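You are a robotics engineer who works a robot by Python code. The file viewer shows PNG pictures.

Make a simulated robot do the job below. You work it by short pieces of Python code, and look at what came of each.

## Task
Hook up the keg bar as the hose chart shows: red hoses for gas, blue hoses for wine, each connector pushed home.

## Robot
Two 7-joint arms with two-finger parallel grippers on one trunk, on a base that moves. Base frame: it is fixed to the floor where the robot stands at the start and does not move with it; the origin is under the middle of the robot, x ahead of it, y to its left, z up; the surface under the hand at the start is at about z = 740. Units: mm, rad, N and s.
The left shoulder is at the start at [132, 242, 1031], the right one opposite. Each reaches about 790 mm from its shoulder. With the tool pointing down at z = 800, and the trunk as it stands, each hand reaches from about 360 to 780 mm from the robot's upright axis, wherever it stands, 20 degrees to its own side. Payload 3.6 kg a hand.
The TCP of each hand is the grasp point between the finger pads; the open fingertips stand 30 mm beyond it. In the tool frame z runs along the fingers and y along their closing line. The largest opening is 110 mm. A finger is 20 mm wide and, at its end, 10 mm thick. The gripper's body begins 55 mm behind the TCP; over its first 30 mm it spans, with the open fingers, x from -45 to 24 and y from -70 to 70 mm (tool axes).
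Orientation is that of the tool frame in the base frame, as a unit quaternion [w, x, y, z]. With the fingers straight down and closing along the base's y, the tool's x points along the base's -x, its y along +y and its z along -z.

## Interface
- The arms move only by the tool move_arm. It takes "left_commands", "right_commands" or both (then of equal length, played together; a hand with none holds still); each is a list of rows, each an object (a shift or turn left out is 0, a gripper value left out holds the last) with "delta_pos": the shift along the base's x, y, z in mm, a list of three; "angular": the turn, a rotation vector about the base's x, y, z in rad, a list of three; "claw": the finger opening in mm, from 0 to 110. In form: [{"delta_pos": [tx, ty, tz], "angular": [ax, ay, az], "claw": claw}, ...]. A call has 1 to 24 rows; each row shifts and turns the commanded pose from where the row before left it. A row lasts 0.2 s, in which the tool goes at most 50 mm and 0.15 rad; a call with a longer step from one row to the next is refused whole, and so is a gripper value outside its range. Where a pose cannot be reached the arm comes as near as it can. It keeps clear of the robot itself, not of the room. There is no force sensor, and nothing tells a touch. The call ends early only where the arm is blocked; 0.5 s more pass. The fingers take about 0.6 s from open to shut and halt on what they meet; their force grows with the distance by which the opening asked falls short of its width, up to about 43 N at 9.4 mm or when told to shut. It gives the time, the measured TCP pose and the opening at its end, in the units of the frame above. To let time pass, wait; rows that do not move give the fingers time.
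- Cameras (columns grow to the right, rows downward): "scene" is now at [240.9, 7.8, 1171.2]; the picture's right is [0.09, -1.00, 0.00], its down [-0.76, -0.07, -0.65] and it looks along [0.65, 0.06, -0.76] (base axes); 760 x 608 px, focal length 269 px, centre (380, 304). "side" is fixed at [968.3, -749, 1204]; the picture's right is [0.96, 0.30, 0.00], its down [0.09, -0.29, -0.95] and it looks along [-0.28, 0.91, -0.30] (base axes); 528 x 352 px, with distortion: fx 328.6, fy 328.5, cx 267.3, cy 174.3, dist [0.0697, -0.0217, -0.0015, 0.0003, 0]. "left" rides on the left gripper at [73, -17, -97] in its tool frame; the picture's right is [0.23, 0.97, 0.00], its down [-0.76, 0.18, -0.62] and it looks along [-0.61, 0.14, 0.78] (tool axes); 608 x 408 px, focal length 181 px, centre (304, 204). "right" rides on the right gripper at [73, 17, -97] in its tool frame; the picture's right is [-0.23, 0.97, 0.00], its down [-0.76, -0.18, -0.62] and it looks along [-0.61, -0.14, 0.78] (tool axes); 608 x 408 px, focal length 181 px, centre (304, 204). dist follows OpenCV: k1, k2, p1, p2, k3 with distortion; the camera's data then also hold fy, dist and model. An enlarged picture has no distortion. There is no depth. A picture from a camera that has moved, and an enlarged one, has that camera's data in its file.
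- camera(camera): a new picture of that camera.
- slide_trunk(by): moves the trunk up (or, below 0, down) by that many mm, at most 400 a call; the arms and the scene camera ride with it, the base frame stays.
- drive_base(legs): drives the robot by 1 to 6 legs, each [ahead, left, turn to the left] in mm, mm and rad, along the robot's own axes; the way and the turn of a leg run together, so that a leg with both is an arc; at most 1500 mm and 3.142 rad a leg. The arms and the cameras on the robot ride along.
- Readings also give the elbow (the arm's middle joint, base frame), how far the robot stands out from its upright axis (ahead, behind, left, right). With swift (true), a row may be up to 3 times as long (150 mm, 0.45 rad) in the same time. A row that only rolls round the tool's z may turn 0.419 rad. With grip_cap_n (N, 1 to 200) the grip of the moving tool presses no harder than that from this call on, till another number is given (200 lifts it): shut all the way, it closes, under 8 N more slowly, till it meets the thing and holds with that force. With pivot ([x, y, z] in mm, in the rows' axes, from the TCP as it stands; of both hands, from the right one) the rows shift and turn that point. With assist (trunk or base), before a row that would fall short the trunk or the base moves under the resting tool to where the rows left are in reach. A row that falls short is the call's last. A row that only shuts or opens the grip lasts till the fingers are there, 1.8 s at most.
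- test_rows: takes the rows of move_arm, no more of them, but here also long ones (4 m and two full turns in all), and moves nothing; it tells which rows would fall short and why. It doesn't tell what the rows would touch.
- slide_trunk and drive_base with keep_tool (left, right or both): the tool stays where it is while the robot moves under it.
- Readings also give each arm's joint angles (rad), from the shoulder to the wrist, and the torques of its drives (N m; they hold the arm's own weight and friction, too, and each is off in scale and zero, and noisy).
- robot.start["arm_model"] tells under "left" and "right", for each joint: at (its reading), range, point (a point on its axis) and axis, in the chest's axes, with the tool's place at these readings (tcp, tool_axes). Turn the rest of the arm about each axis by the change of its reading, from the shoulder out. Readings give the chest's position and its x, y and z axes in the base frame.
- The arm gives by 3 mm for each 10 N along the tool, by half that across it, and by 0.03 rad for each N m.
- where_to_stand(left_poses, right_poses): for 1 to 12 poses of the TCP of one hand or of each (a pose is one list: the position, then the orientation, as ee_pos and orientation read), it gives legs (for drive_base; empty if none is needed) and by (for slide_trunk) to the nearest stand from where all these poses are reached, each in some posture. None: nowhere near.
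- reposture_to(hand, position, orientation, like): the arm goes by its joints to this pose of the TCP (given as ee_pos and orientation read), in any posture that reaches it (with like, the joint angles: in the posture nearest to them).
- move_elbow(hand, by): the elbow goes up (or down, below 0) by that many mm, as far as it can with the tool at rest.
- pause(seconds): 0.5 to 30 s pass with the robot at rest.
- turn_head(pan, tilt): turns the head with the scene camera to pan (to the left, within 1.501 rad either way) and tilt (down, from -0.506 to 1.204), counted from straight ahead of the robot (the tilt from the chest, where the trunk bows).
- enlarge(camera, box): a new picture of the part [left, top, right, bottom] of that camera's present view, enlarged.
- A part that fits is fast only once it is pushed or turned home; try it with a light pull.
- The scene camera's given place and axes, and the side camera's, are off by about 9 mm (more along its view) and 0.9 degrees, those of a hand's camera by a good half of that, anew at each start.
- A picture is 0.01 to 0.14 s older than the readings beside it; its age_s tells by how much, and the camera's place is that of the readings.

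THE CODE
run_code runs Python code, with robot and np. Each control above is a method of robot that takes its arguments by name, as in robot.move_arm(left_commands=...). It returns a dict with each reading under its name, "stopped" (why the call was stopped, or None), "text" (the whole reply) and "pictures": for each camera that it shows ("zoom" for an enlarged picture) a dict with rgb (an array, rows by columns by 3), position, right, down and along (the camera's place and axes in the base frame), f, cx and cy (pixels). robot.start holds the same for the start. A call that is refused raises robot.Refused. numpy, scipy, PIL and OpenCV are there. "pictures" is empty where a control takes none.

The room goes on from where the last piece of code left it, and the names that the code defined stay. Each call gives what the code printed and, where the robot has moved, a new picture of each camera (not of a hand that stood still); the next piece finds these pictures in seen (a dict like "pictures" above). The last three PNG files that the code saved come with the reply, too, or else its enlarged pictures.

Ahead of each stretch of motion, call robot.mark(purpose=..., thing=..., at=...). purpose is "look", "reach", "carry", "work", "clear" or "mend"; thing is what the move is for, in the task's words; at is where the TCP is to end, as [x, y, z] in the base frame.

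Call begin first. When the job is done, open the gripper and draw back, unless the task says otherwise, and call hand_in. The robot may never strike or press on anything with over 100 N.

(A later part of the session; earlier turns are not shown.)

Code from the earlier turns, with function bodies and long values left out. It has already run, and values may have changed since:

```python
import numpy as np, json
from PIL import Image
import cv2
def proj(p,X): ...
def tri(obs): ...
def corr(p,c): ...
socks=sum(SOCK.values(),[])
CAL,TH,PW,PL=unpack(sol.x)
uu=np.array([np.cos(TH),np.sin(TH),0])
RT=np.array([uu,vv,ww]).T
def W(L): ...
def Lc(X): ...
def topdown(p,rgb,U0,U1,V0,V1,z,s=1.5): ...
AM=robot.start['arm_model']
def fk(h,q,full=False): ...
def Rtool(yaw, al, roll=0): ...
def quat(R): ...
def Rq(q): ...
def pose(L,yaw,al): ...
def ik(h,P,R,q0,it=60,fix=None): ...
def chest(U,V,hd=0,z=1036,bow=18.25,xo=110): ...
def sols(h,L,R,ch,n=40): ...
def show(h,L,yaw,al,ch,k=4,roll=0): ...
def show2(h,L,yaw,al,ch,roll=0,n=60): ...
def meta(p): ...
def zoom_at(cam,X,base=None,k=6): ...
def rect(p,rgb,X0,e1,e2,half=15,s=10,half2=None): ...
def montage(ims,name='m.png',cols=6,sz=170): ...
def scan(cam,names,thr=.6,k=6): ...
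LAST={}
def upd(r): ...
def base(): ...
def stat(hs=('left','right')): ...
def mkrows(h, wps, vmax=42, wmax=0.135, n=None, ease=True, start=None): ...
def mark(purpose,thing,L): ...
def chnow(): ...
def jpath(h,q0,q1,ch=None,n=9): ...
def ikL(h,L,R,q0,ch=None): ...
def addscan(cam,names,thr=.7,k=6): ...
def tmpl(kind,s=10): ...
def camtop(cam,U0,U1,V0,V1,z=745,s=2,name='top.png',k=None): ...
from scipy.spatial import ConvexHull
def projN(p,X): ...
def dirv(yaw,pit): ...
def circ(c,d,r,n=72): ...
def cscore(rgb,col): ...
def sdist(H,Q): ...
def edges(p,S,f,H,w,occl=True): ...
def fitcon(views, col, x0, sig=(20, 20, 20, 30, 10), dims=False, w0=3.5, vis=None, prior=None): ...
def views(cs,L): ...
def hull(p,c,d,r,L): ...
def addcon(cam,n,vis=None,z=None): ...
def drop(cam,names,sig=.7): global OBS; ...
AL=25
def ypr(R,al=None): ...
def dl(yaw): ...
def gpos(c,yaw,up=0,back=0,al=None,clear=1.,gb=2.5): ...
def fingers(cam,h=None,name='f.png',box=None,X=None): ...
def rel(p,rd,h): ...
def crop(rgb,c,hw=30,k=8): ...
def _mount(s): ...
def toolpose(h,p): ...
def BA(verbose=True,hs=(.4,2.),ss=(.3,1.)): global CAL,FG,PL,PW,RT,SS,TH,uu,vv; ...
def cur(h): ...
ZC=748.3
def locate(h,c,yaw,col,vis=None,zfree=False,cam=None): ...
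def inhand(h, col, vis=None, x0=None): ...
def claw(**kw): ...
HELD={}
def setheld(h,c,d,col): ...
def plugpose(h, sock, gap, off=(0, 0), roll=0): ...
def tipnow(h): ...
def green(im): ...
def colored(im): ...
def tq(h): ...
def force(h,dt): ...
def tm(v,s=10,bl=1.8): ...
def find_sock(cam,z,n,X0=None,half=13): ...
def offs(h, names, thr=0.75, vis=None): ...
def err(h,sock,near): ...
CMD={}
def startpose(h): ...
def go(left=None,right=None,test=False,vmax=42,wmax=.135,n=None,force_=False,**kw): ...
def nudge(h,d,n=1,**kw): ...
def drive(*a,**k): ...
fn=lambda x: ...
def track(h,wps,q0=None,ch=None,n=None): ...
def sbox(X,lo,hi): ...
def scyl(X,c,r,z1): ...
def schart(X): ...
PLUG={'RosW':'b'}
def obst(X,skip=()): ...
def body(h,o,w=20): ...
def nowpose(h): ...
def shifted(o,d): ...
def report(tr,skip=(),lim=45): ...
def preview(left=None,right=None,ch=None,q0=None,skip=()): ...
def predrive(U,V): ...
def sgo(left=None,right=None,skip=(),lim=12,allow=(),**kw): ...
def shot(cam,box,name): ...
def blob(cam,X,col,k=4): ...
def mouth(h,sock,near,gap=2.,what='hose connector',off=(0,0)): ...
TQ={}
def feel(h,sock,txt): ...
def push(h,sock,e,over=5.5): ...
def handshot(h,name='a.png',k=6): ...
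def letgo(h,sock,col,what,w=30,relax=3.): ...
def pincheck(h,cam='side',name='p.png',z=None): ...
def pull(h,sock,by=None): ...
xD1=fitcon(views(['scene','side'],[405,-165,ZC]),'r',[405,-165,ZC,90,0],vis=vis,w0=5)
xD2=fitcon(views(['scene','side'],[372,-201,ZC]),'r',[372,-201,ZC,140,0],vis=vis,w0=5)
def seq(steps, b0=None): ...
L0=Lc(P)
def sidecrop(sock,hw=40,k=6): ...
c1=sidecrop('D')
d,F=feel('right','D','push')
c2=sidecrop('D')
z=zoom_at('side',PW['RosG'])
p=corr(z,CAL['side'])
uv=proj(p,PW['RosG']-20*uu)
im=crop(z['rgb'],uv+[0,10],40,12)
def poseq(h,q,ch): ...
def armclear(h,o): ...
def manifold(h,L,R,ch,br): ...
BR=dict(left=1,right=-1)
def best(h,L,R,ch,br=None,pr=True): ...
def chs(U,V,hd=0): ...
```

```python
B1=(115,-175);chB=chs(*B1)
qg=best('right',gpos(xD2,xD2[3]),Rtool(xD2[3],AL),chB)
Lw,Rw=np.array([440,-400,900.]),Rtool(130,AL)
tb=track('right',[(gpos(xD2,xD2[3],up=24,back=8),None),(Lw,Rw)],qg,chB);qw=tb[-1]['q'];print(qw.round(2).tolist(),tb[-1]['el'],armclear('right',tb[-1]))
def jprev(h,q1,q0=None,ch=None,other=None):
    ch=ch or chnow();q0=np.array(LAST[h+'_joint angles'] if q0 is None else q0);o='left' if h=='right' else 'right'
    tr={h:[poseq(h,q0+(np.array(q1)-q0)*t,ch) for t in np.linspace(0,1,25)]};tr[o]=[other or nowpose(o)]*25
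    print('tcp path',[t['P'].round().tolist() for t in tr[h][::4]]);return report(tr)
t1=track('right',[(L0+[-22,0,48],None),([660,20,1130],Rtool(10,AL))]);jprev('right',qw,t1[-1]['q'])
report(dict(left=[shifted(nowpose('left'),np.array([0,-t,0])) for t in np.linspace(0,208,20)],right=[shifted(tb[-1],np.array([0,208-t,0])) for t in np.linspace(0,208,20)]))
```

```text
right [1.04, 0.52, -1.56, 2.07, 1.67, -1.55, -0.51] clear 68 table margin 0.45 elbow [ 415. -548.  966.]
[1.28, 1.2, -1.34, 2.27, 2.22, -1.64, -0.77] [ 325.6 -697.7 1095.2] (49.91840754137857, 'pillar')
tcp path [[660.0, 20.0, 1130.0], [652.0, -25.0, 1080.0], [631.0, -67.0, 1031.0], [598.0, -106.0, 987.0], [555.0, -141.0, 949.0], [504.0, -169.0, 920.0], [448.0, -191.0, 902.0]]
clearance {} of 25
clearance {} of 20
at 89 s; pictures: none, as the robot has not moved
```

```python
def letgo(h,sock,col,what,w=30,relax=None):
    P,R=cur(h);L0=Lc(P);mark('clear',what,L0+[-22,0,45])
    if relax is None: relax=-float(np.clip((force(h,tq(h)-TQ[h])[0]-3)/2.3,0,6))
    if h in CMD: CMD[h]=(CMD[h][0]+W([relax,0,0]),CMD[h][1])
    upd(robot.move_arm(**{h+'_commands':[dict(delta_pos=W([relax,0,0]).tolist()),dict(claw=w),dict(claw=w),dict(claw=w)]}))
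    if LAST[h+'_gripper_width']<w-4: claw(**{h:w})
    PLUG[sock]=col;HELD.pop(h,None);return L0
def repost(h,L,R,q,lim=15):
    q,ok=ikL(h,L,R,q);assert ok;o=jprev(h,q)
    if any(v[0]<lim and v[-1]>0 for v in o.values()): raise RuntimeError('too close')
    r=upd(robot.reposture_to(hand=h,position=W(L).tolist(),orientation=quat(R),like=q.tolist()));CMD[h]=(W(L),R)
    if r['stopped']: raise RuntimeError(r['stopped'])
print('apex',Lc(tri([(corr(seen['scene'],CAL['scene']),421,358),(corr(seen['side'],CAL['side']),229,165)])[0]))
L0=letgo('right','D','r','red hose connector in outlet D',w=34)
r=sgo(right=[(L0+[-22,0,48],None),([660,20,1130],Rtool(10,AL))],left=[([540,250,1120],Rtool(30,AL),36)],skip=('D',))
c1=sidecrop('D');Image.fromarray(c1).save('b.png')
mark('reach','second red hose connectors',gpos(xD2,xD2[3]))
repost('right',Lw+[base()[0]-B1[0],base()[1]-B1[1],0],Rw,qw)
r=drive(*B1);stat()
```

```text
apex [600.1 -37.7 939.7]
clearance {('right', 'man'): (15, 'finger', 0), ('right', 'tap'): (18, 'body', 0)} of 8
tcp path [[659.0, 20.0, 1129.0], [651.0, -25.0, 1079.0], [630.0, -68.0, 1030.0], [598.0, -107.0, 985.0], [556.0, -141.0, 947.0], [505.0, -170.0, 918.0], [450.0, -193.0, 900.0]]
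clearance {} of 25
left tcp [ 531.4   40.2 1119.5] yaw/pitch/roll [29.6 -0.  -0. ] w 35.4 elbow [ 378.   283.  1298.4] q [2.47, 0.84, -1.83, 2.28, -2.1, 1.99, -1.92]
right tcp [ 437.9 -401.8  900.3] yaw/pitch/roll [129.8   0.1  -0.1] w 34.0 elbow [ 317.8 -697.4 1089.5] q [1.23, 1.2, -1.3, 2.27, 2.22, -1.66, -0.77]
base [ 115.1 -175.    -0.3] chest [ 177.5 -175.5 1157.4] t 97.1 stopped None
at 97 s; pictures: scene, right, left, side, b.png
```

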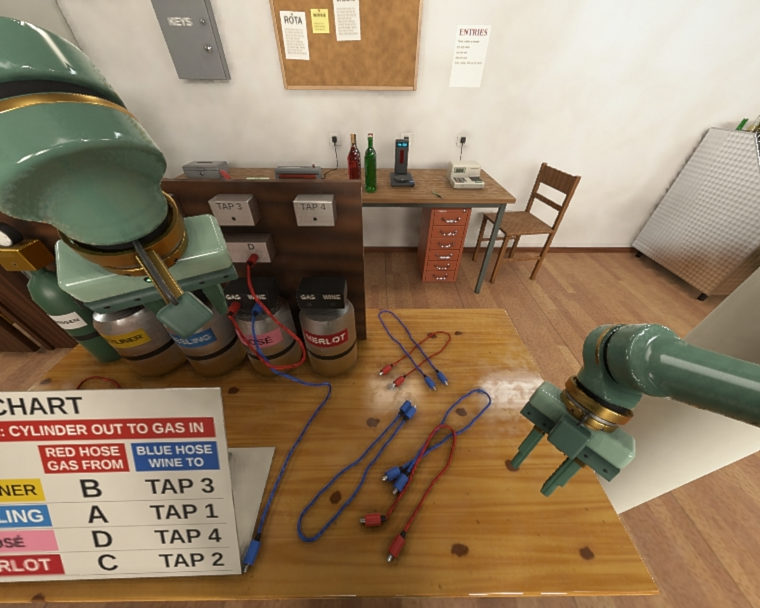

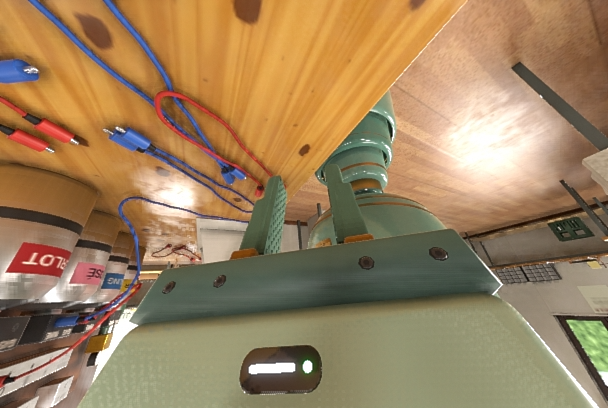

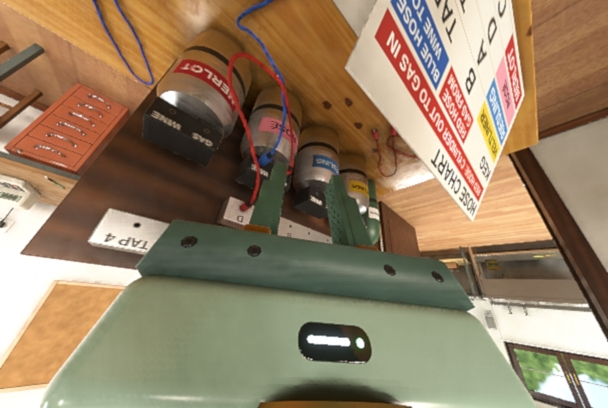

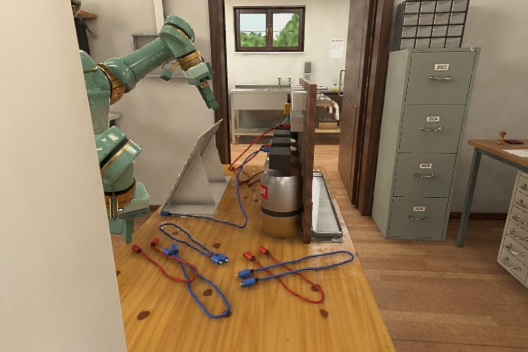

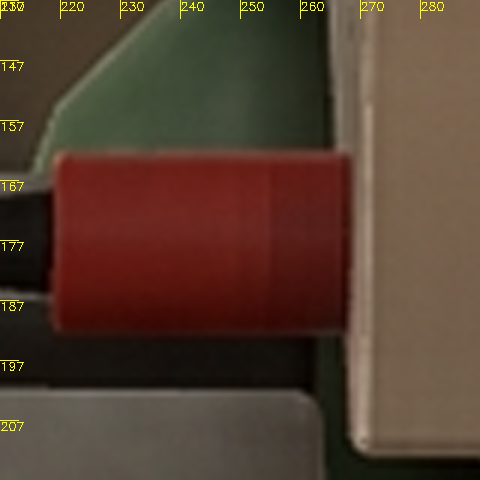

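```python
def gpos(c,yaw,up=0,back=0,al=None,clear=1.,gb=3.):
    a=np.radians(AL if al is None else al);hgt=30*np.cos(a)+10*np.sin(a)+clear-8
    return np.array(c[:3],float)-dl(yaw)*(gb+hgt*np.tan(a)+back)+[0,0,hgt+up]
def grab(h,x,col,w=30,side=0,vis=None,al=None,**kw):
    al=AL if al is None else al
    x=locate(h,x[:3],x[3],col,vis);rt=dl(x[3]-90);tg=gpos(x,x[3],al=al)+rt*side;print('seen',x)
    sgo(**{h:[(tg,Rtool(x[3],al),w)]},vmax=13,**kw);P,R=cur(h);e=Lc(P)-tg;print('landed off: along %.1f right %.1f up %.1f'%(e@dl(x[3]),e@rt,e[2]))
    if e[2]>2.2 or abs(e@dl(x[3]))>3.2 or abs(e@rt)>(w-16)/2+2:
        handshot(h);raise RuntimeError('check before closing')
    claw(**{h:0});P,R=cur(h);a=np.radians(al);c0=R.T@(W(x[:3])-P);c0[1]=0
    IH=inhand(h,col,vis,(c0,np.array([-np.cos(a),0,np.sin(a)])));setheld(h,*IH,col);H=HELD[h]
    print('width',LAST[h+'_gripper_width'],'expected',c0,'front clearance %.1f'%(H['c']@H['d']+13-np.array([-10,0,30])@H['d']),'axis z',Lc(P+R@H['c'])[2].round(1))
    if not 13<LAST[h+'_gripper_width']<16.5: raise RuntimeError('odd width')
    return x
mark('reach','second red hose, first connector',gpos(xD1,xD1[3]))
wl=[([470,-110,1010],Rtool(65,AL)),([410,-180,860],Rtool(xD1[3],AL)),(gpos(xD1,xD1[3],up=24,back=8),None,32)]
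preview(left=wl+[(gpos(xD1,xD1[3]),None)])
r=sgo(left=wl);vis=[]
xD1=grab('left',xD1,'r',vis=vis);stat();montage(vis,cols=3,sz=340)
```

```text
left ok True end q [1.44, -0.11, -2.0, 1.7, -2.43, 2.01, -0.25] elbow [ 486.     3.  1048.7] margin 0.22 j 4 min|q6| 2.0
clearance {'arms': (35, 21), ('left', 'chart'): (5, 'upper', 23), ('left', 'table'): (3, 'finger', 23)} of 24
clearance {'arms': (35, 20), ('left', 'chart'): (20, 'upper', 21), ('left', 'table'): (27, 'finger', 21)} of 22
seen [ 405.  -163.   748.3   94.2   -0. ]
clearance {('left', 'chart'): (6, 'upper', 1), ('left', 'table'): (3, 'finger', 1), 'arms': (43, 0)} of 2
Traceback (most recent call last):
  File "code66", line 20, in <module>
    xD1=grab('left',xD1,'r',vis=vis);stat();montage(vis,cols=3,sz=340)
  File "code66", line 8, in grab
    sgo(**{h:[(tg,Rtool(x[3],al),w)]},vmax=13,**kw);P,R=cur(h);e=Lc(P)-tg;print('landed off: along %.1f right %.1f up %.1f'%(e@dl(x[3]),e@rt,e[2]))
    ~~~^^^^^^^^^^^^^^^^^^^^^^^^^^^^^^^^^^^^^^^^^^^^
  File "code45", line 7, in sgo
    if bad: raise RuntimeError(f'too close: {bad}')
            ^^^^^^^^^^^^^^^^^^^^^^^^^^^^^^^^^^^^^^^
RuntimeError: too close: {('left', 'chart'): (6, 'upper', 1)}
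at 101 s; pictures: scene, left, side, 595_zoom.png
```

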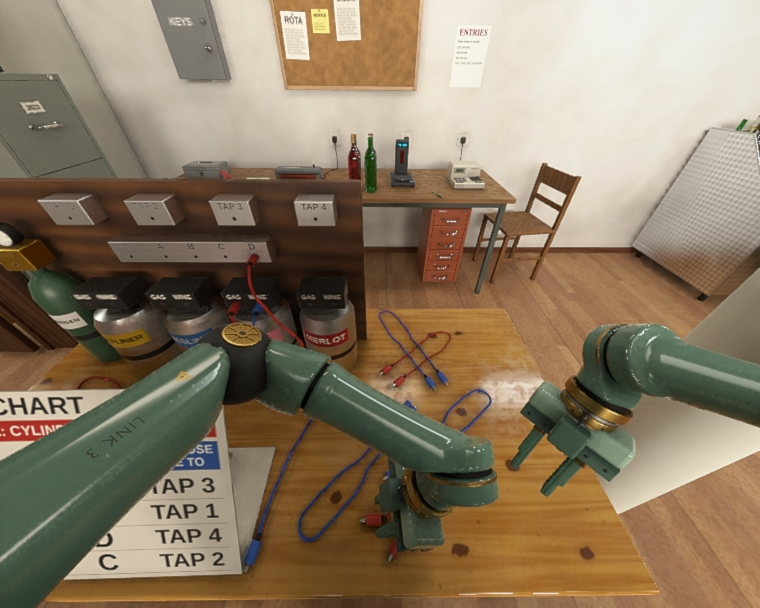

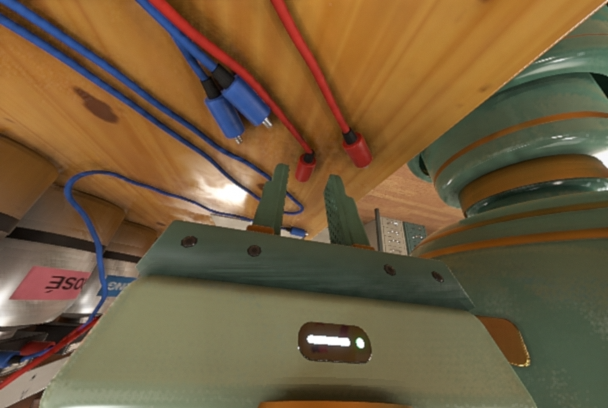

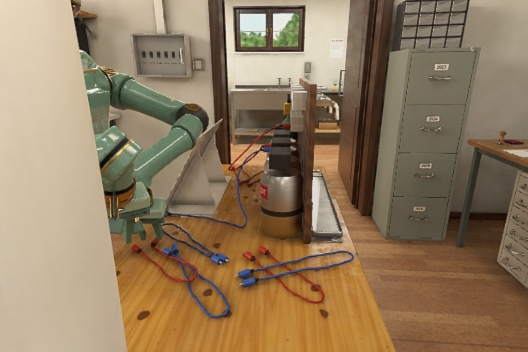

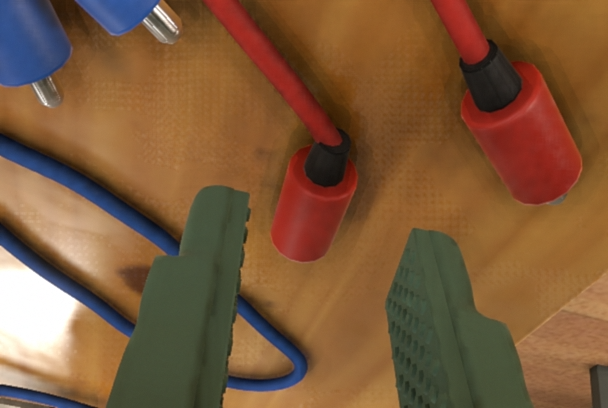

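```python
r=upd(robot.move_elbow(hand='left',by=35));CMD.pop('left',None);vis=[]
xD1=grab('left',xD1,'r',vis=vis);stat();montage(vis,cols=3,sz=340)
seq([dict(left=[(gpos(xD1,xD1[3],up=50),None),([520,-130,880],Rtool(65,AL)),([615,-95,890],Rtool(40,AL))]),dict(right=[(gpos(xD2,xD2[3],up=40,back=30),Rtool(xD2[3],AL)),(gpos(xD2,xD2[3],up=24,back=8),None)]),dict(right=[(gpos(xD2,xD2[3]),None)])])
```

```text
seen [ 405.  -162.9  748.3   94.3   -0. ]
clearance {('left', 'table'): (3, 'finger', 1), 'arms': (43, 0), ('left', 'chart'): (38, 'upper', 1)} of 2
landed off: along 1.6 right 1.9 up 2.9
Traceback (most recent call last):
  File "code67", line 3, in <module>
    xD1=grab('left',xD1,'r',vis=vis);stat();montage(vis,cols=3,sz=340)
  File "code66", line 10, in grab
    handshot(h);raise RuntimeError('check before closing')
                ^^^^^^^^^^^^^^^^^^^^^^^^^^^^^^^^^^^^^^^^^^
RuntimeError: check before closing
at 102 s; pictures: scene, left, side, a.png
```

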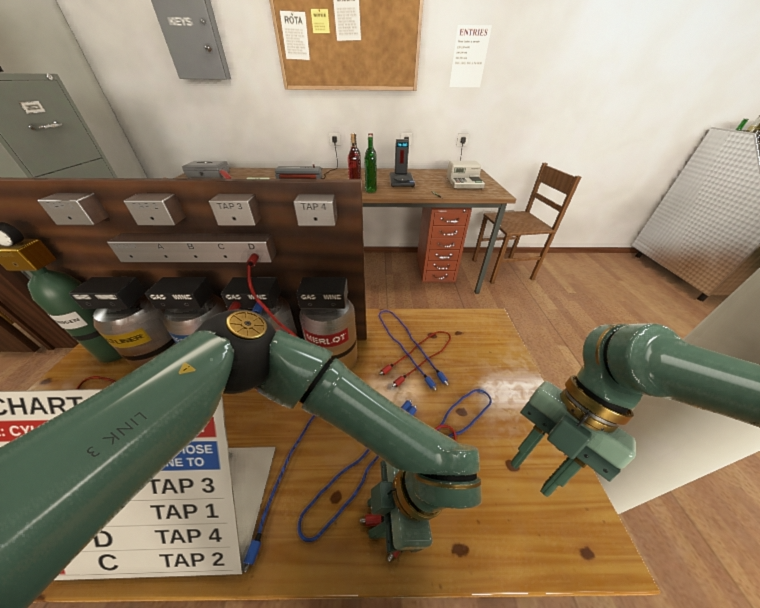

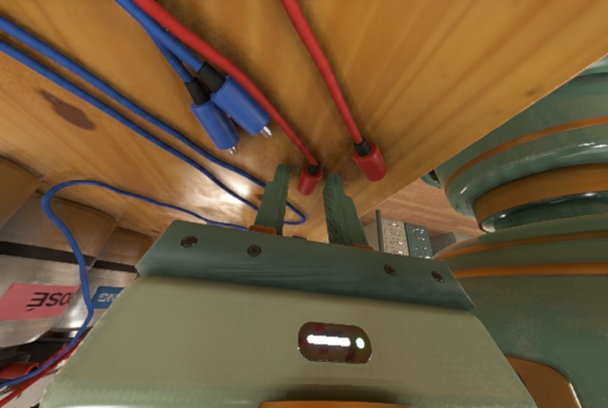

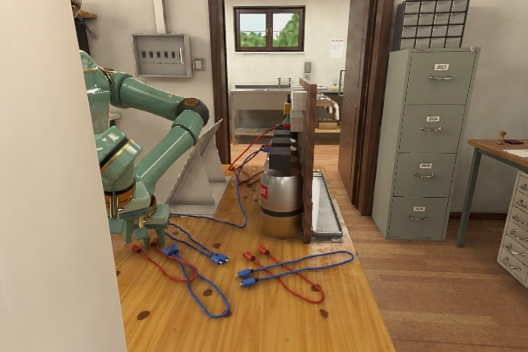

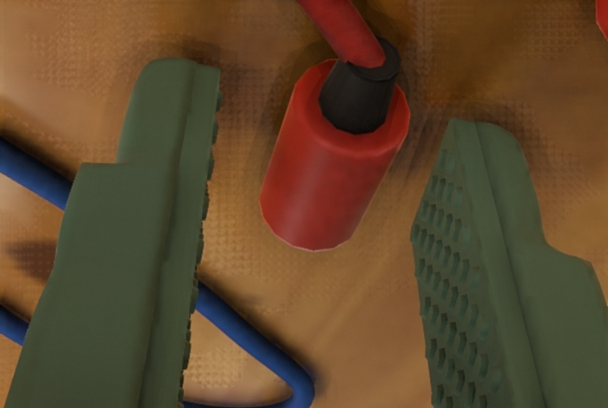

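```python
def settle_close(h,x,col,tg,w,vis=None,al=None):
    al=AL if al is None else al;rt=dl(x[3]-90)
    for i in range(2):
        P,R=cur(h);e=Lc(P)-tg;print('landed off: along %.1f right %.1f up %.1f'%(e@dl(x[3]),e@rt,e[2]))
        if e[2]<1.6 and -2.8<e@dl(x[3])<2 and abs(e@rt)<4: break
        if i==1 or np.linalg.norm(e)>6: handshot(h);raise RuntimeError('check before closing')
        nudge(h,-e*.9)
    claw(**{h:0});P,R=cur(h);a=np.radians(al);c0=R.T@(W(x[:3])-P);c0[1]=0
    IH=inhand(h,col,vis,(c0,np.array([-np.cos(a),0,np.sin(a)])));setheld(h,*IH,col);H=HELD[h]
    print('width',LAST[h+'_gripper_width'],'expected',c0,'front clearance %.1f'%(H['c']@H['d']+13-np.array([-10,0,30])@H['d']),'axis z',Lc(P+R@H['c'])[2].round(1))
    if not 13<LAST[h+'_gripper_width']<16.5: raise RuntimeError('odd width')
def grab(h,x,col,w=30,side=0,vis=None,al=None,**kw):
    al=AL if al is None else al
    x=locate(h,x[:3],x[3],col,vis);tg=gpos(x,x[3],al=al)+dl(x[3]-90)*side;print('seen',x)
    sgo(**{h:[(tg,Rtool(x[3],al),w)]},vmax=13,**kw);settle_close(h,x,col,tg,w,vis,al);return x
vis=[];settle_close('left',xD1,'r',gpos(xD1,xD1[3]),30,vis);montage(vis,cols=3,sz=340)
wl=[(gpos(xD1,xD1[3],up=50),None),([520,-130,870],Rtool(65,AL)),([610,-105,880],Rtool(40,AL))]
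seq([dict(left=wl),dict(right=[(gpos(xD2,xD2[3],up=45,back=30),Rtool(xD2[3],AL)),(gpos(xD2,xD2[3],up=24,back=8),None)]),dict(right=[(gpos(xD2,xD2[3]),None)])])
mark('carry','second red hose, first end aside',wl[-1][0]);r=sgo(left=wl,vmax=34)
zb=shot('side',[100,150,310,310],'b.png');zs=camtop('scene',320,680,-460,-40,z=747,s=1.8,name='top.png')
```

```text
landed off: along 1.4 right 1.2 up 2.6
landed off: along -0.1 right -0.4 up -1.2
left in hand [-3.77, 0.13, 30.97] tilt 21.6 skew -1.9
width 13.8 expected [-3.3  0.  27.7] front clearance 7.6 axis z 745.8
0 left ok [1.98, 0.13, -2.17, 1.76, -2.21, 1.51, -1.21] elbow [ 506.   82. 1210.] margin 0.24 j 2 |q6| 1.51
  clearance {('left', 'table'): (23, 'finger', 0), 'arms': (41, 1)} of 16
1 right ok [1.07, 0.54, -1.51, 2.1, 1.75, -1.61, -0.48] elbow [ 415. -553.  976.] margin 0.24 j 4 |q6| 1.61
  clearance {('right', 'pillar'): (31, 'upper', 6), 'arms': (25, 9), ('right', 'table'): (27, 'finger', 11)} of 12
2 right ok [1.01, 0.52, -1.52, 2.06, 1.68, -1.58, -0.52] elbow [ 407. -547.  962.] margin 0.43 j 4 |q6| 1.58
  clearance {('right', 'table'): (3, 'finger', 1), 'arms': (31, 0)} of 2
clearance {('left', 'table'): (23, 'finger', 0), 'arms': (41, 1)} of 16
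at 106 s; pictures: scene, left, side, m.png, b.png, top.png
```

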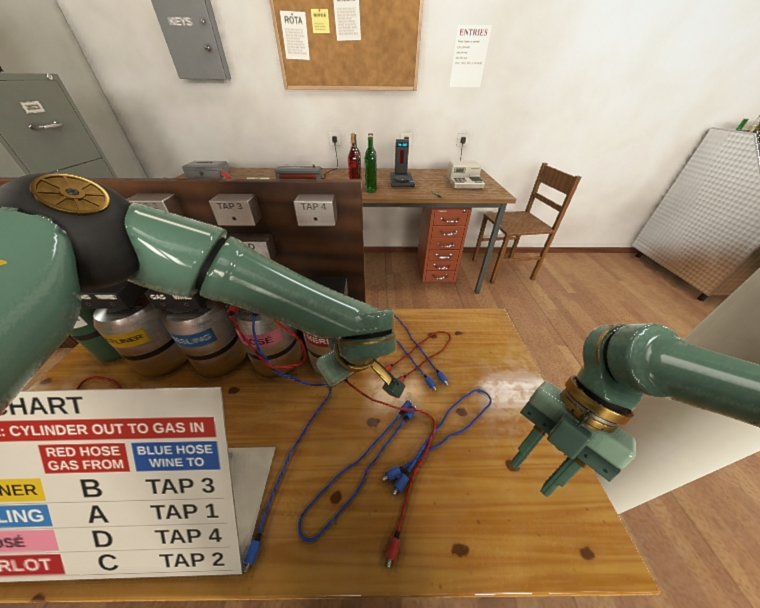

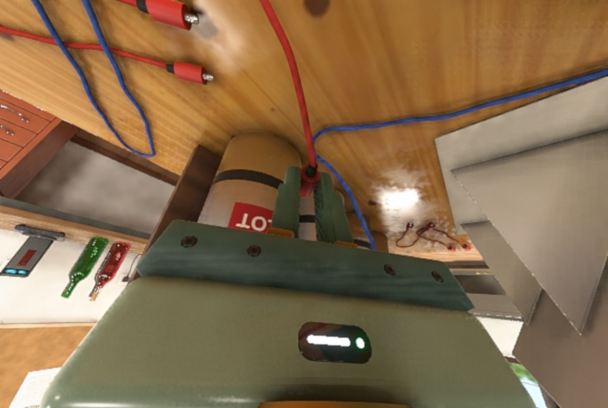

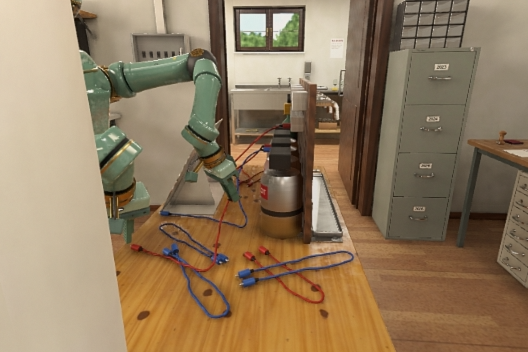

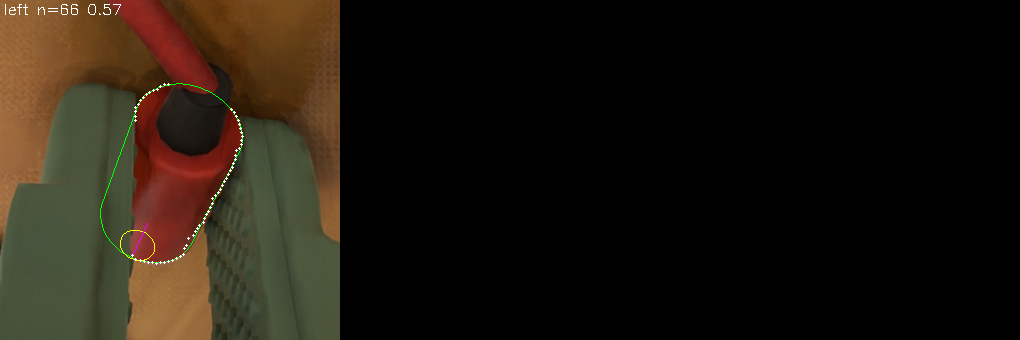

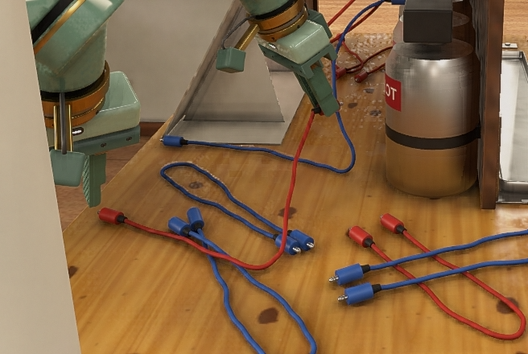

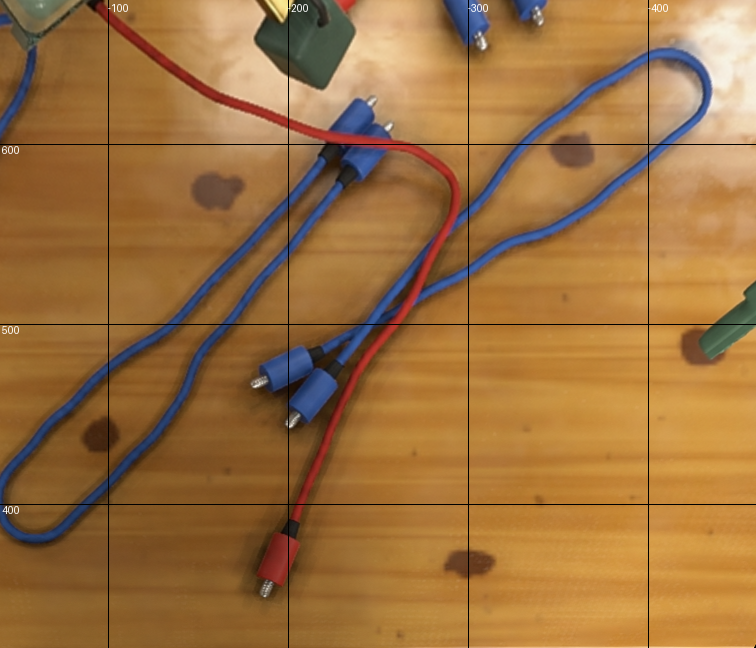

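```python
_edges=edges;EMASK=[None]
def edges(p,S,f,H,w,occl=True):
    e=_edges(p,S,f,H,w,occl)
    if EMASK[0] is not None and len(e): e=e[EMASK[0][np.clip(e[:,1].round().astype(int),0,S.shape[0]-1),np.clip(e[:,0].round().astype(int),0,S.shape[1]-1)]==0]
    return e
def inhand(h,col,vis=None,x0=None):
    b=robot.camera(camera=h)['pictures'][h];P,R=toolpose(h,b);c,d=x0;w=LAST[h+'_gripper_width']/2
    z=zoom_at(h,P+R@c,b,6);p=corr(z,CAL[h]);M=np.zeros(z['rgb'].shape[:2],'u1')
    for s in(1,-1):
        uv=projN(p,P+np.array([[x_,s*y_,z_] for x_ in(-10.3,10.3) for y_ in(w-.6,w+12) for z_ in(-10,30.3)])@R.T);cv2.fillConvexPoly(M,np.round(uv[ConvexHull(uv).vertices]).astype(np.int32),1)
    dL=Lc(R@d);yT=Lc(R[:,1]);PLc=Lc(P);c0=Lc(P+R@c);ry=c0-Lc(p['position']);ry/=np.linalg.norm(ry)
    pr=lambda x:np.r_[(x[:3]-PLc)@yT/.06,(Lc(dirv(*x[3:5]))-dL)/.0025,(x[:3]-c0)@ry/.18]
    EMASK[0]=M
    try: x=fitcon([(h,z)],col,np.r_[c0,np.degrees(np.arctan2(dL[1],dL[0])),np.degrees(np.arcsin(dL[2]))],sig=(5,5,5,10,10),vis=vis,prior=pr,w0=2.)
    finally: EMASK[0]=None
    c=R.T@(W(x[:3])-P);d=R.T@dirv(*x[3:5])
    print(h,'in hand',c.round(2).tolist(),'tilt',np.degrees(np.arctan2(d[2],-d[0])).round(1),'skew',np.degrees(np.arcsin(d[1])).round(1));return c,d
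a=np.radians(25);vis=[];IH=inhand('left','r',vis,(np.array([-3.3,0,28.3]),np.array([-np.cos(a),0,np.sin(a)])));setheld('left',*IH,'r')
xD2=fitcon(views(['scene','side'],[368,-194,ZC]),'r',[368,-194,ZC,160,0],vis=vis,w0=5);print(xD2);montage(vis,cols=3,sz=340)
wr=[(gpos(xD2,xD2[3],up=50,back=15)+[0,-50,0],Rtool(xD2[3],AL)),(gpos(xD2,xD2[3],up=24,back=8),None,32)]
for wl in ([([615,-100,900],Rtool(-10,AL))],[([635,-100,930],Rtool(0,AL))]):
    seq([dict(left=wl,right=wr),dict(right=[(gpos(xD2,xD2[3]),None)])])
```

```text
left in hand [-2.4, -0.37, 28.91] tilt 25.0 skew 0.0
[ 369.  -194.5  748.3  157.4    0.7]
0 left ok [2.1, 0.32, -2.26, 1.97, -2.27, 1.05, -1.76] elbow [ 489.  144. 1241.] margin 0.31 j 3 |q6| 1.05
0 right ok [1.1, 0.44, -1.53, 2.01, 1.89, -1.74, -0.69] elbow [ 432. -522.  976.] margin 0.24 j 4 |q6| 1.67
  clearance {('right', 'pillar'): (30, 'upper', 5), 'arms': (67, 10), ('right', 'table'): (27, 'finger', 12)} of 13
1 right ok [1.04, 0.42, -1.54, 1.97, 1.82, -1.72, -0.72] elbow [ 422. -518.  962.] margin 0.52 j 4 |q6| 1.72
  clearance {('right', 'table'): (3, 'finger', 1), 'arms': (68, 0)} of 2
0 left ok [2.14, 0.31, -2.2, 1.9, -2.17, 1.16, -1.76] elbow [ 487.  138. 1253.] margin 0.37 j 3 |q6| 1.16
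0 right ok [1.1, 0.44, -1.53, 2.01, 1.89, -1.74, -0.69] elbow [ 432. -522.  976.] margin 0.24 j 4 |q6| 1.67
  clearance {('right', 'pillar'): (30, 'upper', 5), 'arms': (56, 11), ('left', 'keg'): (39, 'finger', 11), ('right', 'table'): (27, 'finger', 11)} of 12
1 right ok [1.04, 0.42, -1.54, 1.97, 1.82, -1.72, -0.72] elbow [ 422. -518.  961.] margin 0.52 j 4 |q6| 1.72
  clearance {('left', 'keg'): (39, 'finger', 0), ('right', 'table'): (3, 'finger', 1), 'arms': (59, 0)} of 2
at 106 s; pictures: m.png
```

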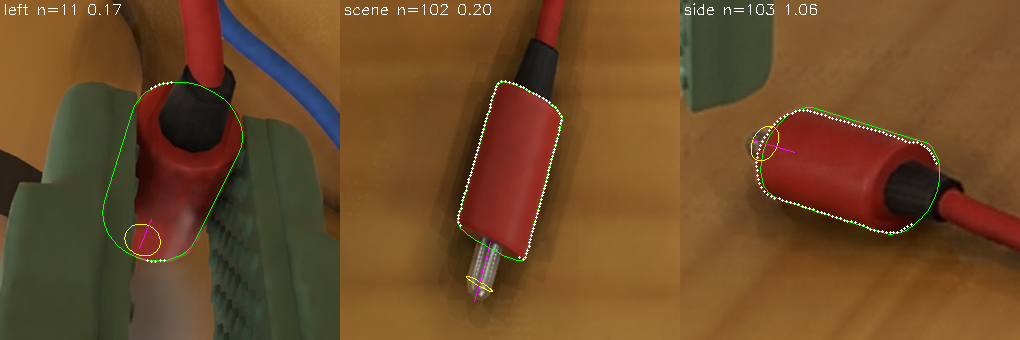

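```python
mark('reach','second red hose, second connector',gpos(xD2,xD2[3]))
r=sgo(left=[([615,-100,900],Rtool(-10,AL))],right=wr,vmax=36);vis=[]
xD2=grab('right',xD2,'r',vis=vis);stat();montage(vis,cols=3,sz=340)
Lr,Rr=plugpose('right','MerG',18)
wl=[([620,-70,1020],Rtool(-5,AL)),([640,-10,1110],Rtool(0,AL))]
wr=[(gpos(xD2,xD2[3],up=60),None),([480,-260,900],Rtool(90,AL)),([600,-250,1060],Rtool(10,AL)),([630,-240,1080],Rtool(0,AL))]
Ll,Rl=plugpose('left','C',18)
seq([dict(left=wl,right=wr),('drive',125,20),dict(right=[(Lr+[-5,0,35],Rr),(Lr,Rr)]),dict(right=[(plugpose('right','MerG',-10)[0],None)],skip=('MerG',)),dict(left=[(Ll,Rl),(plugpose('left','C',-10)[0],None)],right=[(Lr+[0,0,60],None),([600,-140,1100],None)])])
```

```text
clearance {('right', 'pillar'): (30, 'upper', 5), 'arms': (67, 10), ('right', 'table'): (27, 'finger', 12)} of 13
seen [ 370.  -191.7  748.3  158.4    0. ]
clearance {('right', 'table'): (3, 'finger', 1), 'arms': (66, 1)} of 2
landed off: along 0.3 right -1.2 up 0.3
right in hand [-2.33, -0.01, 28.0] tilt 25.1 skew 0.1
width 14.0 expected [-2.4  0.  27.9] front clearance 5.2 axis z 748.2
left tcp [615.7 -99.3 901.7] yaw/pitch/roll [-9.9 -0.2 -0. ] w 13.8 elbow [ 490.1  146.9 1239.4] q [2.08, 0.34, -2.24, 1.97, -2.28, 1.06, -1.78]
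right tcp [ 382.9 -196.8  772.6] yaw/pitch/roll [158.5  -0.1  -0. ] w 14.0 elbow [ 423.5 -514.1  966.7] q [1.05, 0.41, -1.55, 1.95, 1.82, -1.71, -0.74]
base [ 115.2 -174.7   -0.3] chest [ 177.8 -174.1 1159.4] t 110.5 stopped None
0 left ok [2.54, 0.61, -2.16, 1.93, -1.78, 1.33, -2.32] elbow [ 399.  224. 1339.] margin 0.33 j 3 |q6| 1.07
0 right ok [1.97, 0.43, -1.52, 1.86, 2.0, -1.93, 2.04] elbow [ 483. -520. 1223.] margin 0.22 j 4 |q6| 1.49
  clearance {('right', 'table'): (23, 'finger', 0), 'arms': (62, 5), ('right', 'pillar'): (9, 'upper', 28)} of 43
1 drive clearance {} of 20
2 right ok [1.75, 0.38, -1.57, 1.79, 1.71, -1.81, 1.99] elbow [ 507. -311. 1157.] margin 0.67 j 4 |q6| 1.81
  clearance {('right', 'keg'): (35, 'finger', 5)} of 6
3 right ok [1.73, 0.36, -1.55, 1.67, 1.69, -1.78, 1.89] elbow [ 509. -302. 1152.] margin 0.76 j 2 |q6| 1.78
  clearance {('right', 'keg'): (7, 'finger', 1)} of 2
4 left ok [2.28, 0.34, -2.14, 1.46, -1.75, 1.24, -2.43] elbow [ 475.  345. 1296.] margin 0.41 j 3 |q6| 1.24
4 right ok [2.03, 0.76, -1.49, 2.13, 2.11, -1.97, 2.0] elbow [ 442. -415. 1227.] margin 0.39 j 4 |q6| 1.82
  clearance {('right', 'keg'): (15, 'finger', 0), 'arms': (63, 2), ('left', 'man'): (7, 'finger', 10), ('left', 'keg'): (36, 'finger', 8), ('left', 'tap'): (12, 'body', 10), ('left', 'plugs'): (32, 'finger', 10), ('left', 'panel'): (41, 'finger', 10)} of 11
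at 111 s; pictures: scene, right, left, side, m.png
```

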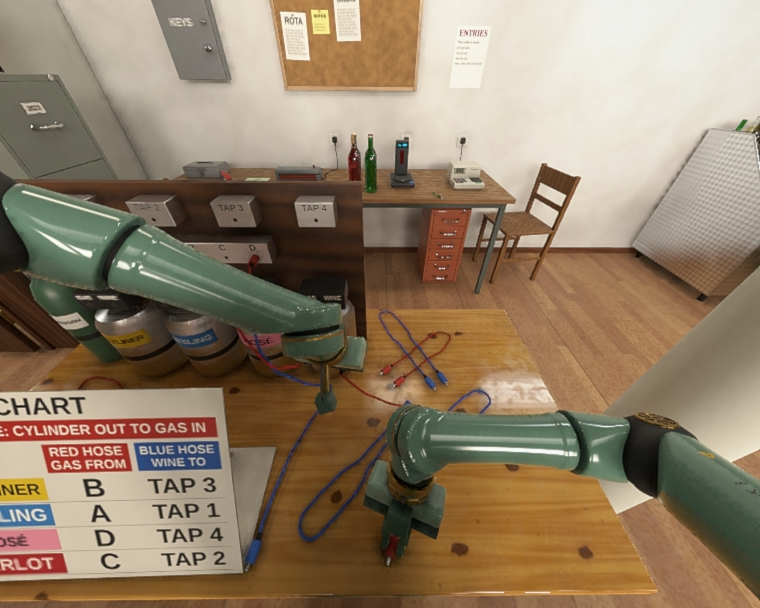

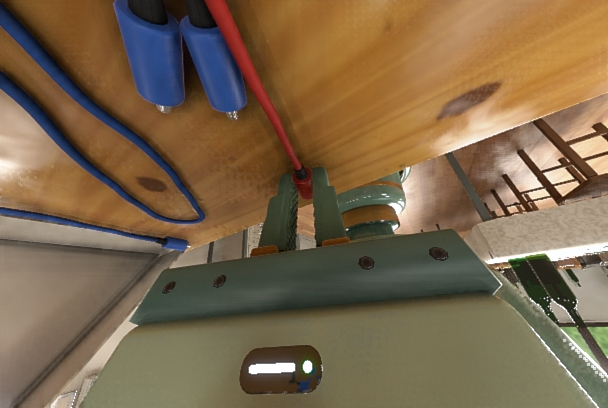

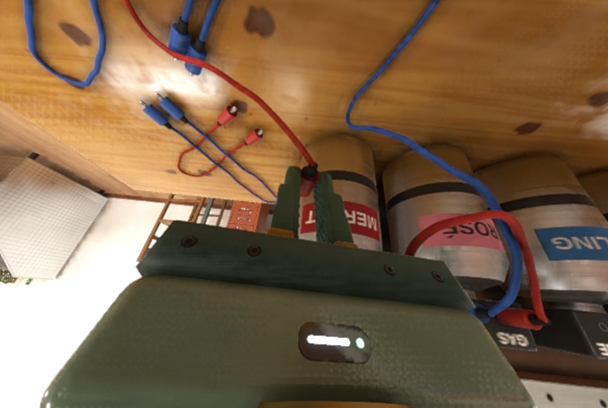

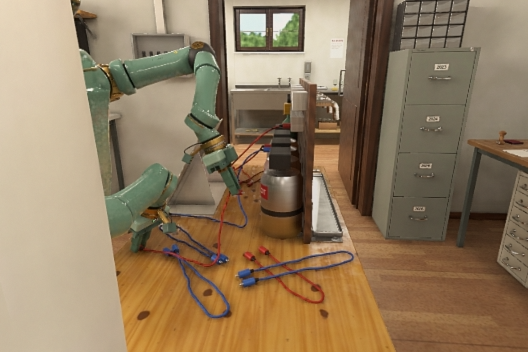

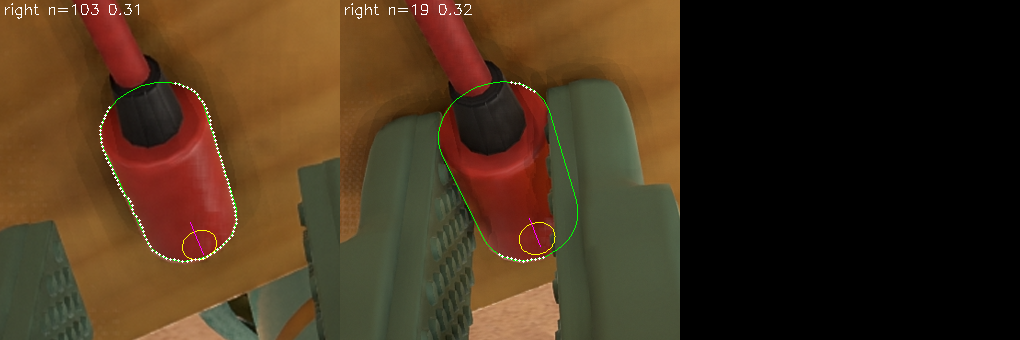

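```python
wl=[([622,-85,1020],Rtool(-5,AL)),([635,0,1110],Rtool(0,AL)),([640,30,1120],None)]
wr=[(gpos(xD2,xD2[3],up=60),None),([490,-205,900],Rtool(90,AL)),([600,-205,1050],Rtool(15,AL)),([630,-205,1075],Rtool(0,AL))]
mark('carry','second red hose to Merlot GAS and outlet C',Lr)
r=sgo(left=wl,right=wr,lim=25,vmax=42,wmax=.143);stat()
o=predrive(125,0)
if all(v[0]>12 for v in o.values()):
    r=drive(125,0)
    r=sgo(right=[(Lr+[-5,0,35],Rr),(Lr,Rr)],vmax=25);stat()
    vis=[];IH=inhand('right','r',vis,(HELD['right']['c'],HELD['right']['d']));e=tipnow('right')-PL['MerG']-offs('right',['MerG','MerW'],vis=vis);print(e)
    montage(vis,cols=4,sz=255);pincheck('right');zb=shot('side',[170,70,330,230],'b.png')
```

```text
clearance {('right', 'table'): (23, 'finger', 0), 'arms': (55, 6), ('right', 'pillar'): (33, 'upper', 25)} of 43
left tcp [ 639.2   30.5 1119.2] yaw/pitch/roll [-0.2 -0.2 -0. ] w 13.8 elbow [ 381.   255.9 1323.2] q [2.56, 0.73, -2.14, 1.93, -1.8, 1.41, -2.45]
right tcp [ 629.5 -205.6 1075.3] yaw/pitch/roll [-0.  -0.3 -0.1] w 14.0 elbow [ 489.3 -490.5 1230.4] q [2.0, 0.32, -1.56, 1.79, 2.0, -1.9, 2.08]
base [ 115.2 -174.7   -0.3] chest [ 178.5 -174.4 1155.1] t 115.5 stopped None
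clearance {} of 25
clearance {('right', 'keg'): (35, 'finger', 4)} of 5
left tcp [ 649.3  208.4 1119. ] yaw/pitch/roll [ 0.2 -0.1 -0.2] w 13.8 elbow [ 389.3  435.2 1321.1] q [2.56, 0.73, -2.14, 1.93, -1.8, 1.4, -2.45]
right tcp [662.8 -29.9 983.9] yaw/pitch/roll [-0.1  0.1 -0.2] w 14.0 elbow [ 514.2 -310.2 1166.5] q [1.8, 0.32, -1.62, 1.75, 1.73, -1.78, 2.01]
base [120.7   3.8  -0. ] chest [ 187.6    2.2 1154.7] t 120.5 stopped None
right in hand [-1.78, 0.01, 27.0] tilt 25.1 skew 0.0
MerG 0.90 [0.5 0.6]; MerW 0.27 [-0.2 -0.4]
[-17.5   0.3  -0.5]
px/mm 16.382096648047987
at 120 s; pictures: scene, right, left, side, m.png, p.png, b.png
```

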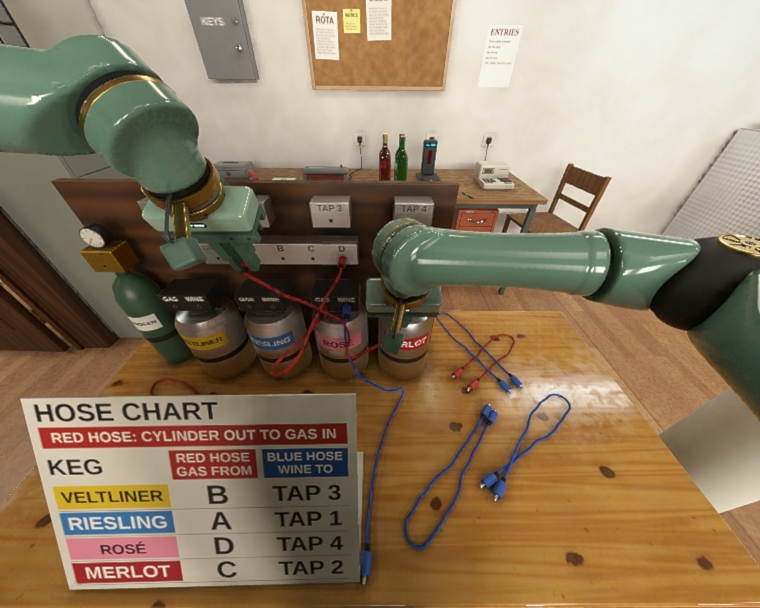

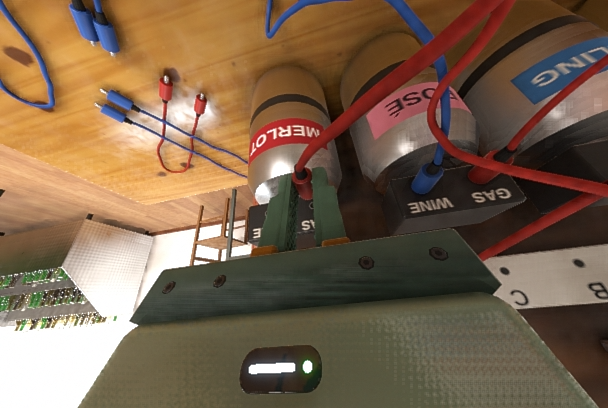

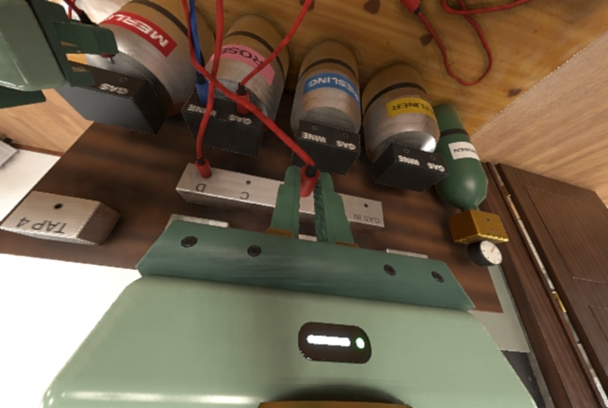

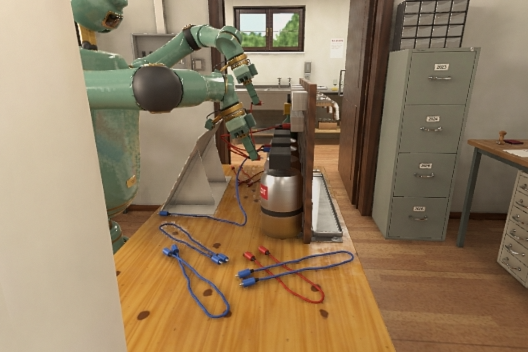

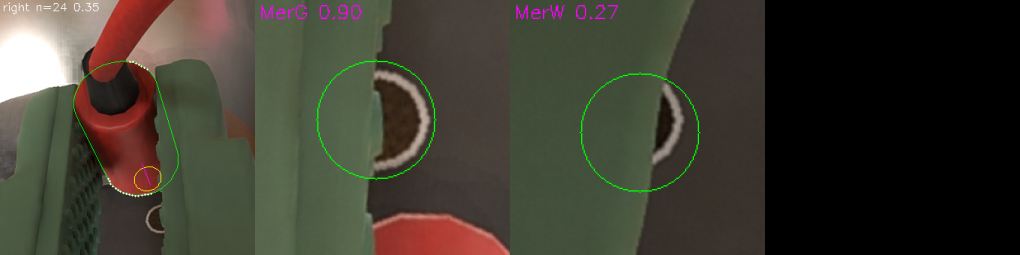

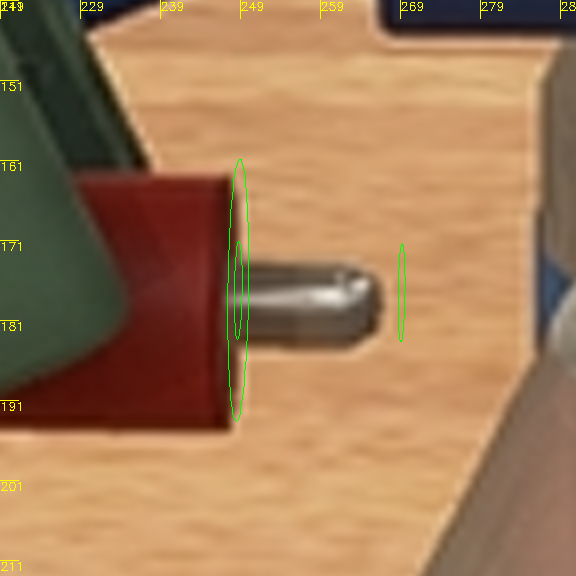

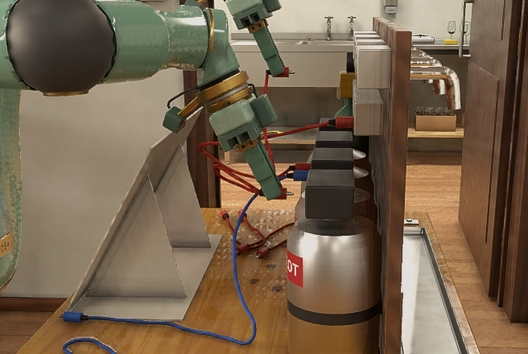

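```python
def seen_shift(h,sock,vis=None,quiet=False):
    b=robot.camera(camera=h)['pictures'][h];p=corr(b,CAL[h]);O=np.array(p['position']);A=[];y=[];txt=[];P,R=toolpose(h,b)
    Jf=lambda X:np.c_[np.eye(3),-np.array([[0,-X[2],X[1]],[X[2],0,-X[0]],[-X[1],X[0],0]])/1e3]
    for n in sorted(socks,key=lambda n:np.linalg.norm(PL[n]-PL[sock])):
        if n in PLUG or np.linalg.norm(PL[n]-PL[sock])>260 or len(txt)>=5: continue
        uv=proj(p,PW[n])
        if not(15<uv[0]<593 and 12<uv[1]<300) or (PW[n]-O)@p['along']<20: continue
        c=b['rgb'][int(uv[1])-1:int(uv[1])+2,int(uv[0])-1:int(uv[0])+2]
        if n!=sock and green(c).all(): continue
        _,X,s_,v=find_sock(h,zoom_at(h,PW[n],b),n,half=10);d=X-PW[n]
        if vis is not None: vis.append(v)
        if s_<.8 or np.linalg.norm(d)>3.9: txt.append(f'({n} {s_:.2f})');continue
        txt.append(f'{n} {s_:.2f} {Lc(d)[1:]}');ry=(PW[n]-O)/np.linalg.norm(PW[n]-O);M=np.eye(3)-np.outer(ry,ry);sg=.15+.0012*np.linalg.norm(PL[n]-PL[sock])
        A.append(M@Jf(PW[n]-P)/sg);y.append(M@d/sg)
    A.append(np.diag(1/np.array([.7]*3+[2.]*3)));y.append(np.zeros(6));x=np.linalg.lstsq(np.vstack(A),np.concatenate(y),rcond=None)[0]
    s=Lc(Jf(PW[sock]-P)@x)
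    if not quiet: print('  '+'; '.join(txt),'->',s)
    return s
def err(h,sock,near=None):
    e=tipnow(h)-PL[sock]-seen_shift(h,sock);print(h,sock,'tip - socket',e);return e
def mouth(h,sock,what,gap=2.5,tol=.85):
    mark('work',what,plugpose(h,sock,-10)[0])
    L,R=plugpose(h,sock,gap);go(**{h:[(L,R)]},vmax=9);e=err(h,sock)
    for i in range(2):
        if np.hypot(e[1],e[2])<tol: break
        nudge(h,[max(0,-e[0]-1.3),-e[1]*.8,-e[2]*.8]);e=err(h,sock)
    return e
def plug(h,sock,what):
    e=mouth(h,sock,what);z0=handshot(h,'a.png');assert np.hypot(e[1],e[2])<1.1,'not lined up'
    d,F=push(h,sock,e,over=6)
    if d[0]>8 and F[0]<9.5: nudge(h,[2,0,0]);d,F=feel(h,sock,'more')
    z1=handshot(h,'a.png');c=cv2.resize(sidecrop(sock),(408,408))
    Image.fromarray(np.hstack([z0['rgb'][:,100:500],z1['rgb'][:,100:500],c])).save('a.png');return d,F
d,F=plug('right','MerG','red hose connector into Merlot GAS')
```

```text
MerG 0.83 [ 0.6 -0.4]; MerW 0.92 [ 0.4 -0.4]; C 0.98 [ 0.5 -0.3] -> [-0.1  0.6 -0.3]
right MerG tip - socket [-3.1  0.6 -0.8]
  (MerG 0.16); MerW 0.90 [1.4 0.3]; C 0.98 [0.6 0.4] -> [0.5 1.1 0.1]
right MerG tip - socket [-1.3 -0.6  0.4]
push tip [10.6 -0.9 -1. ] force [10.1 -0.6 -0. ]
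at 124 s; pictures: scene, right, side, a.png
```

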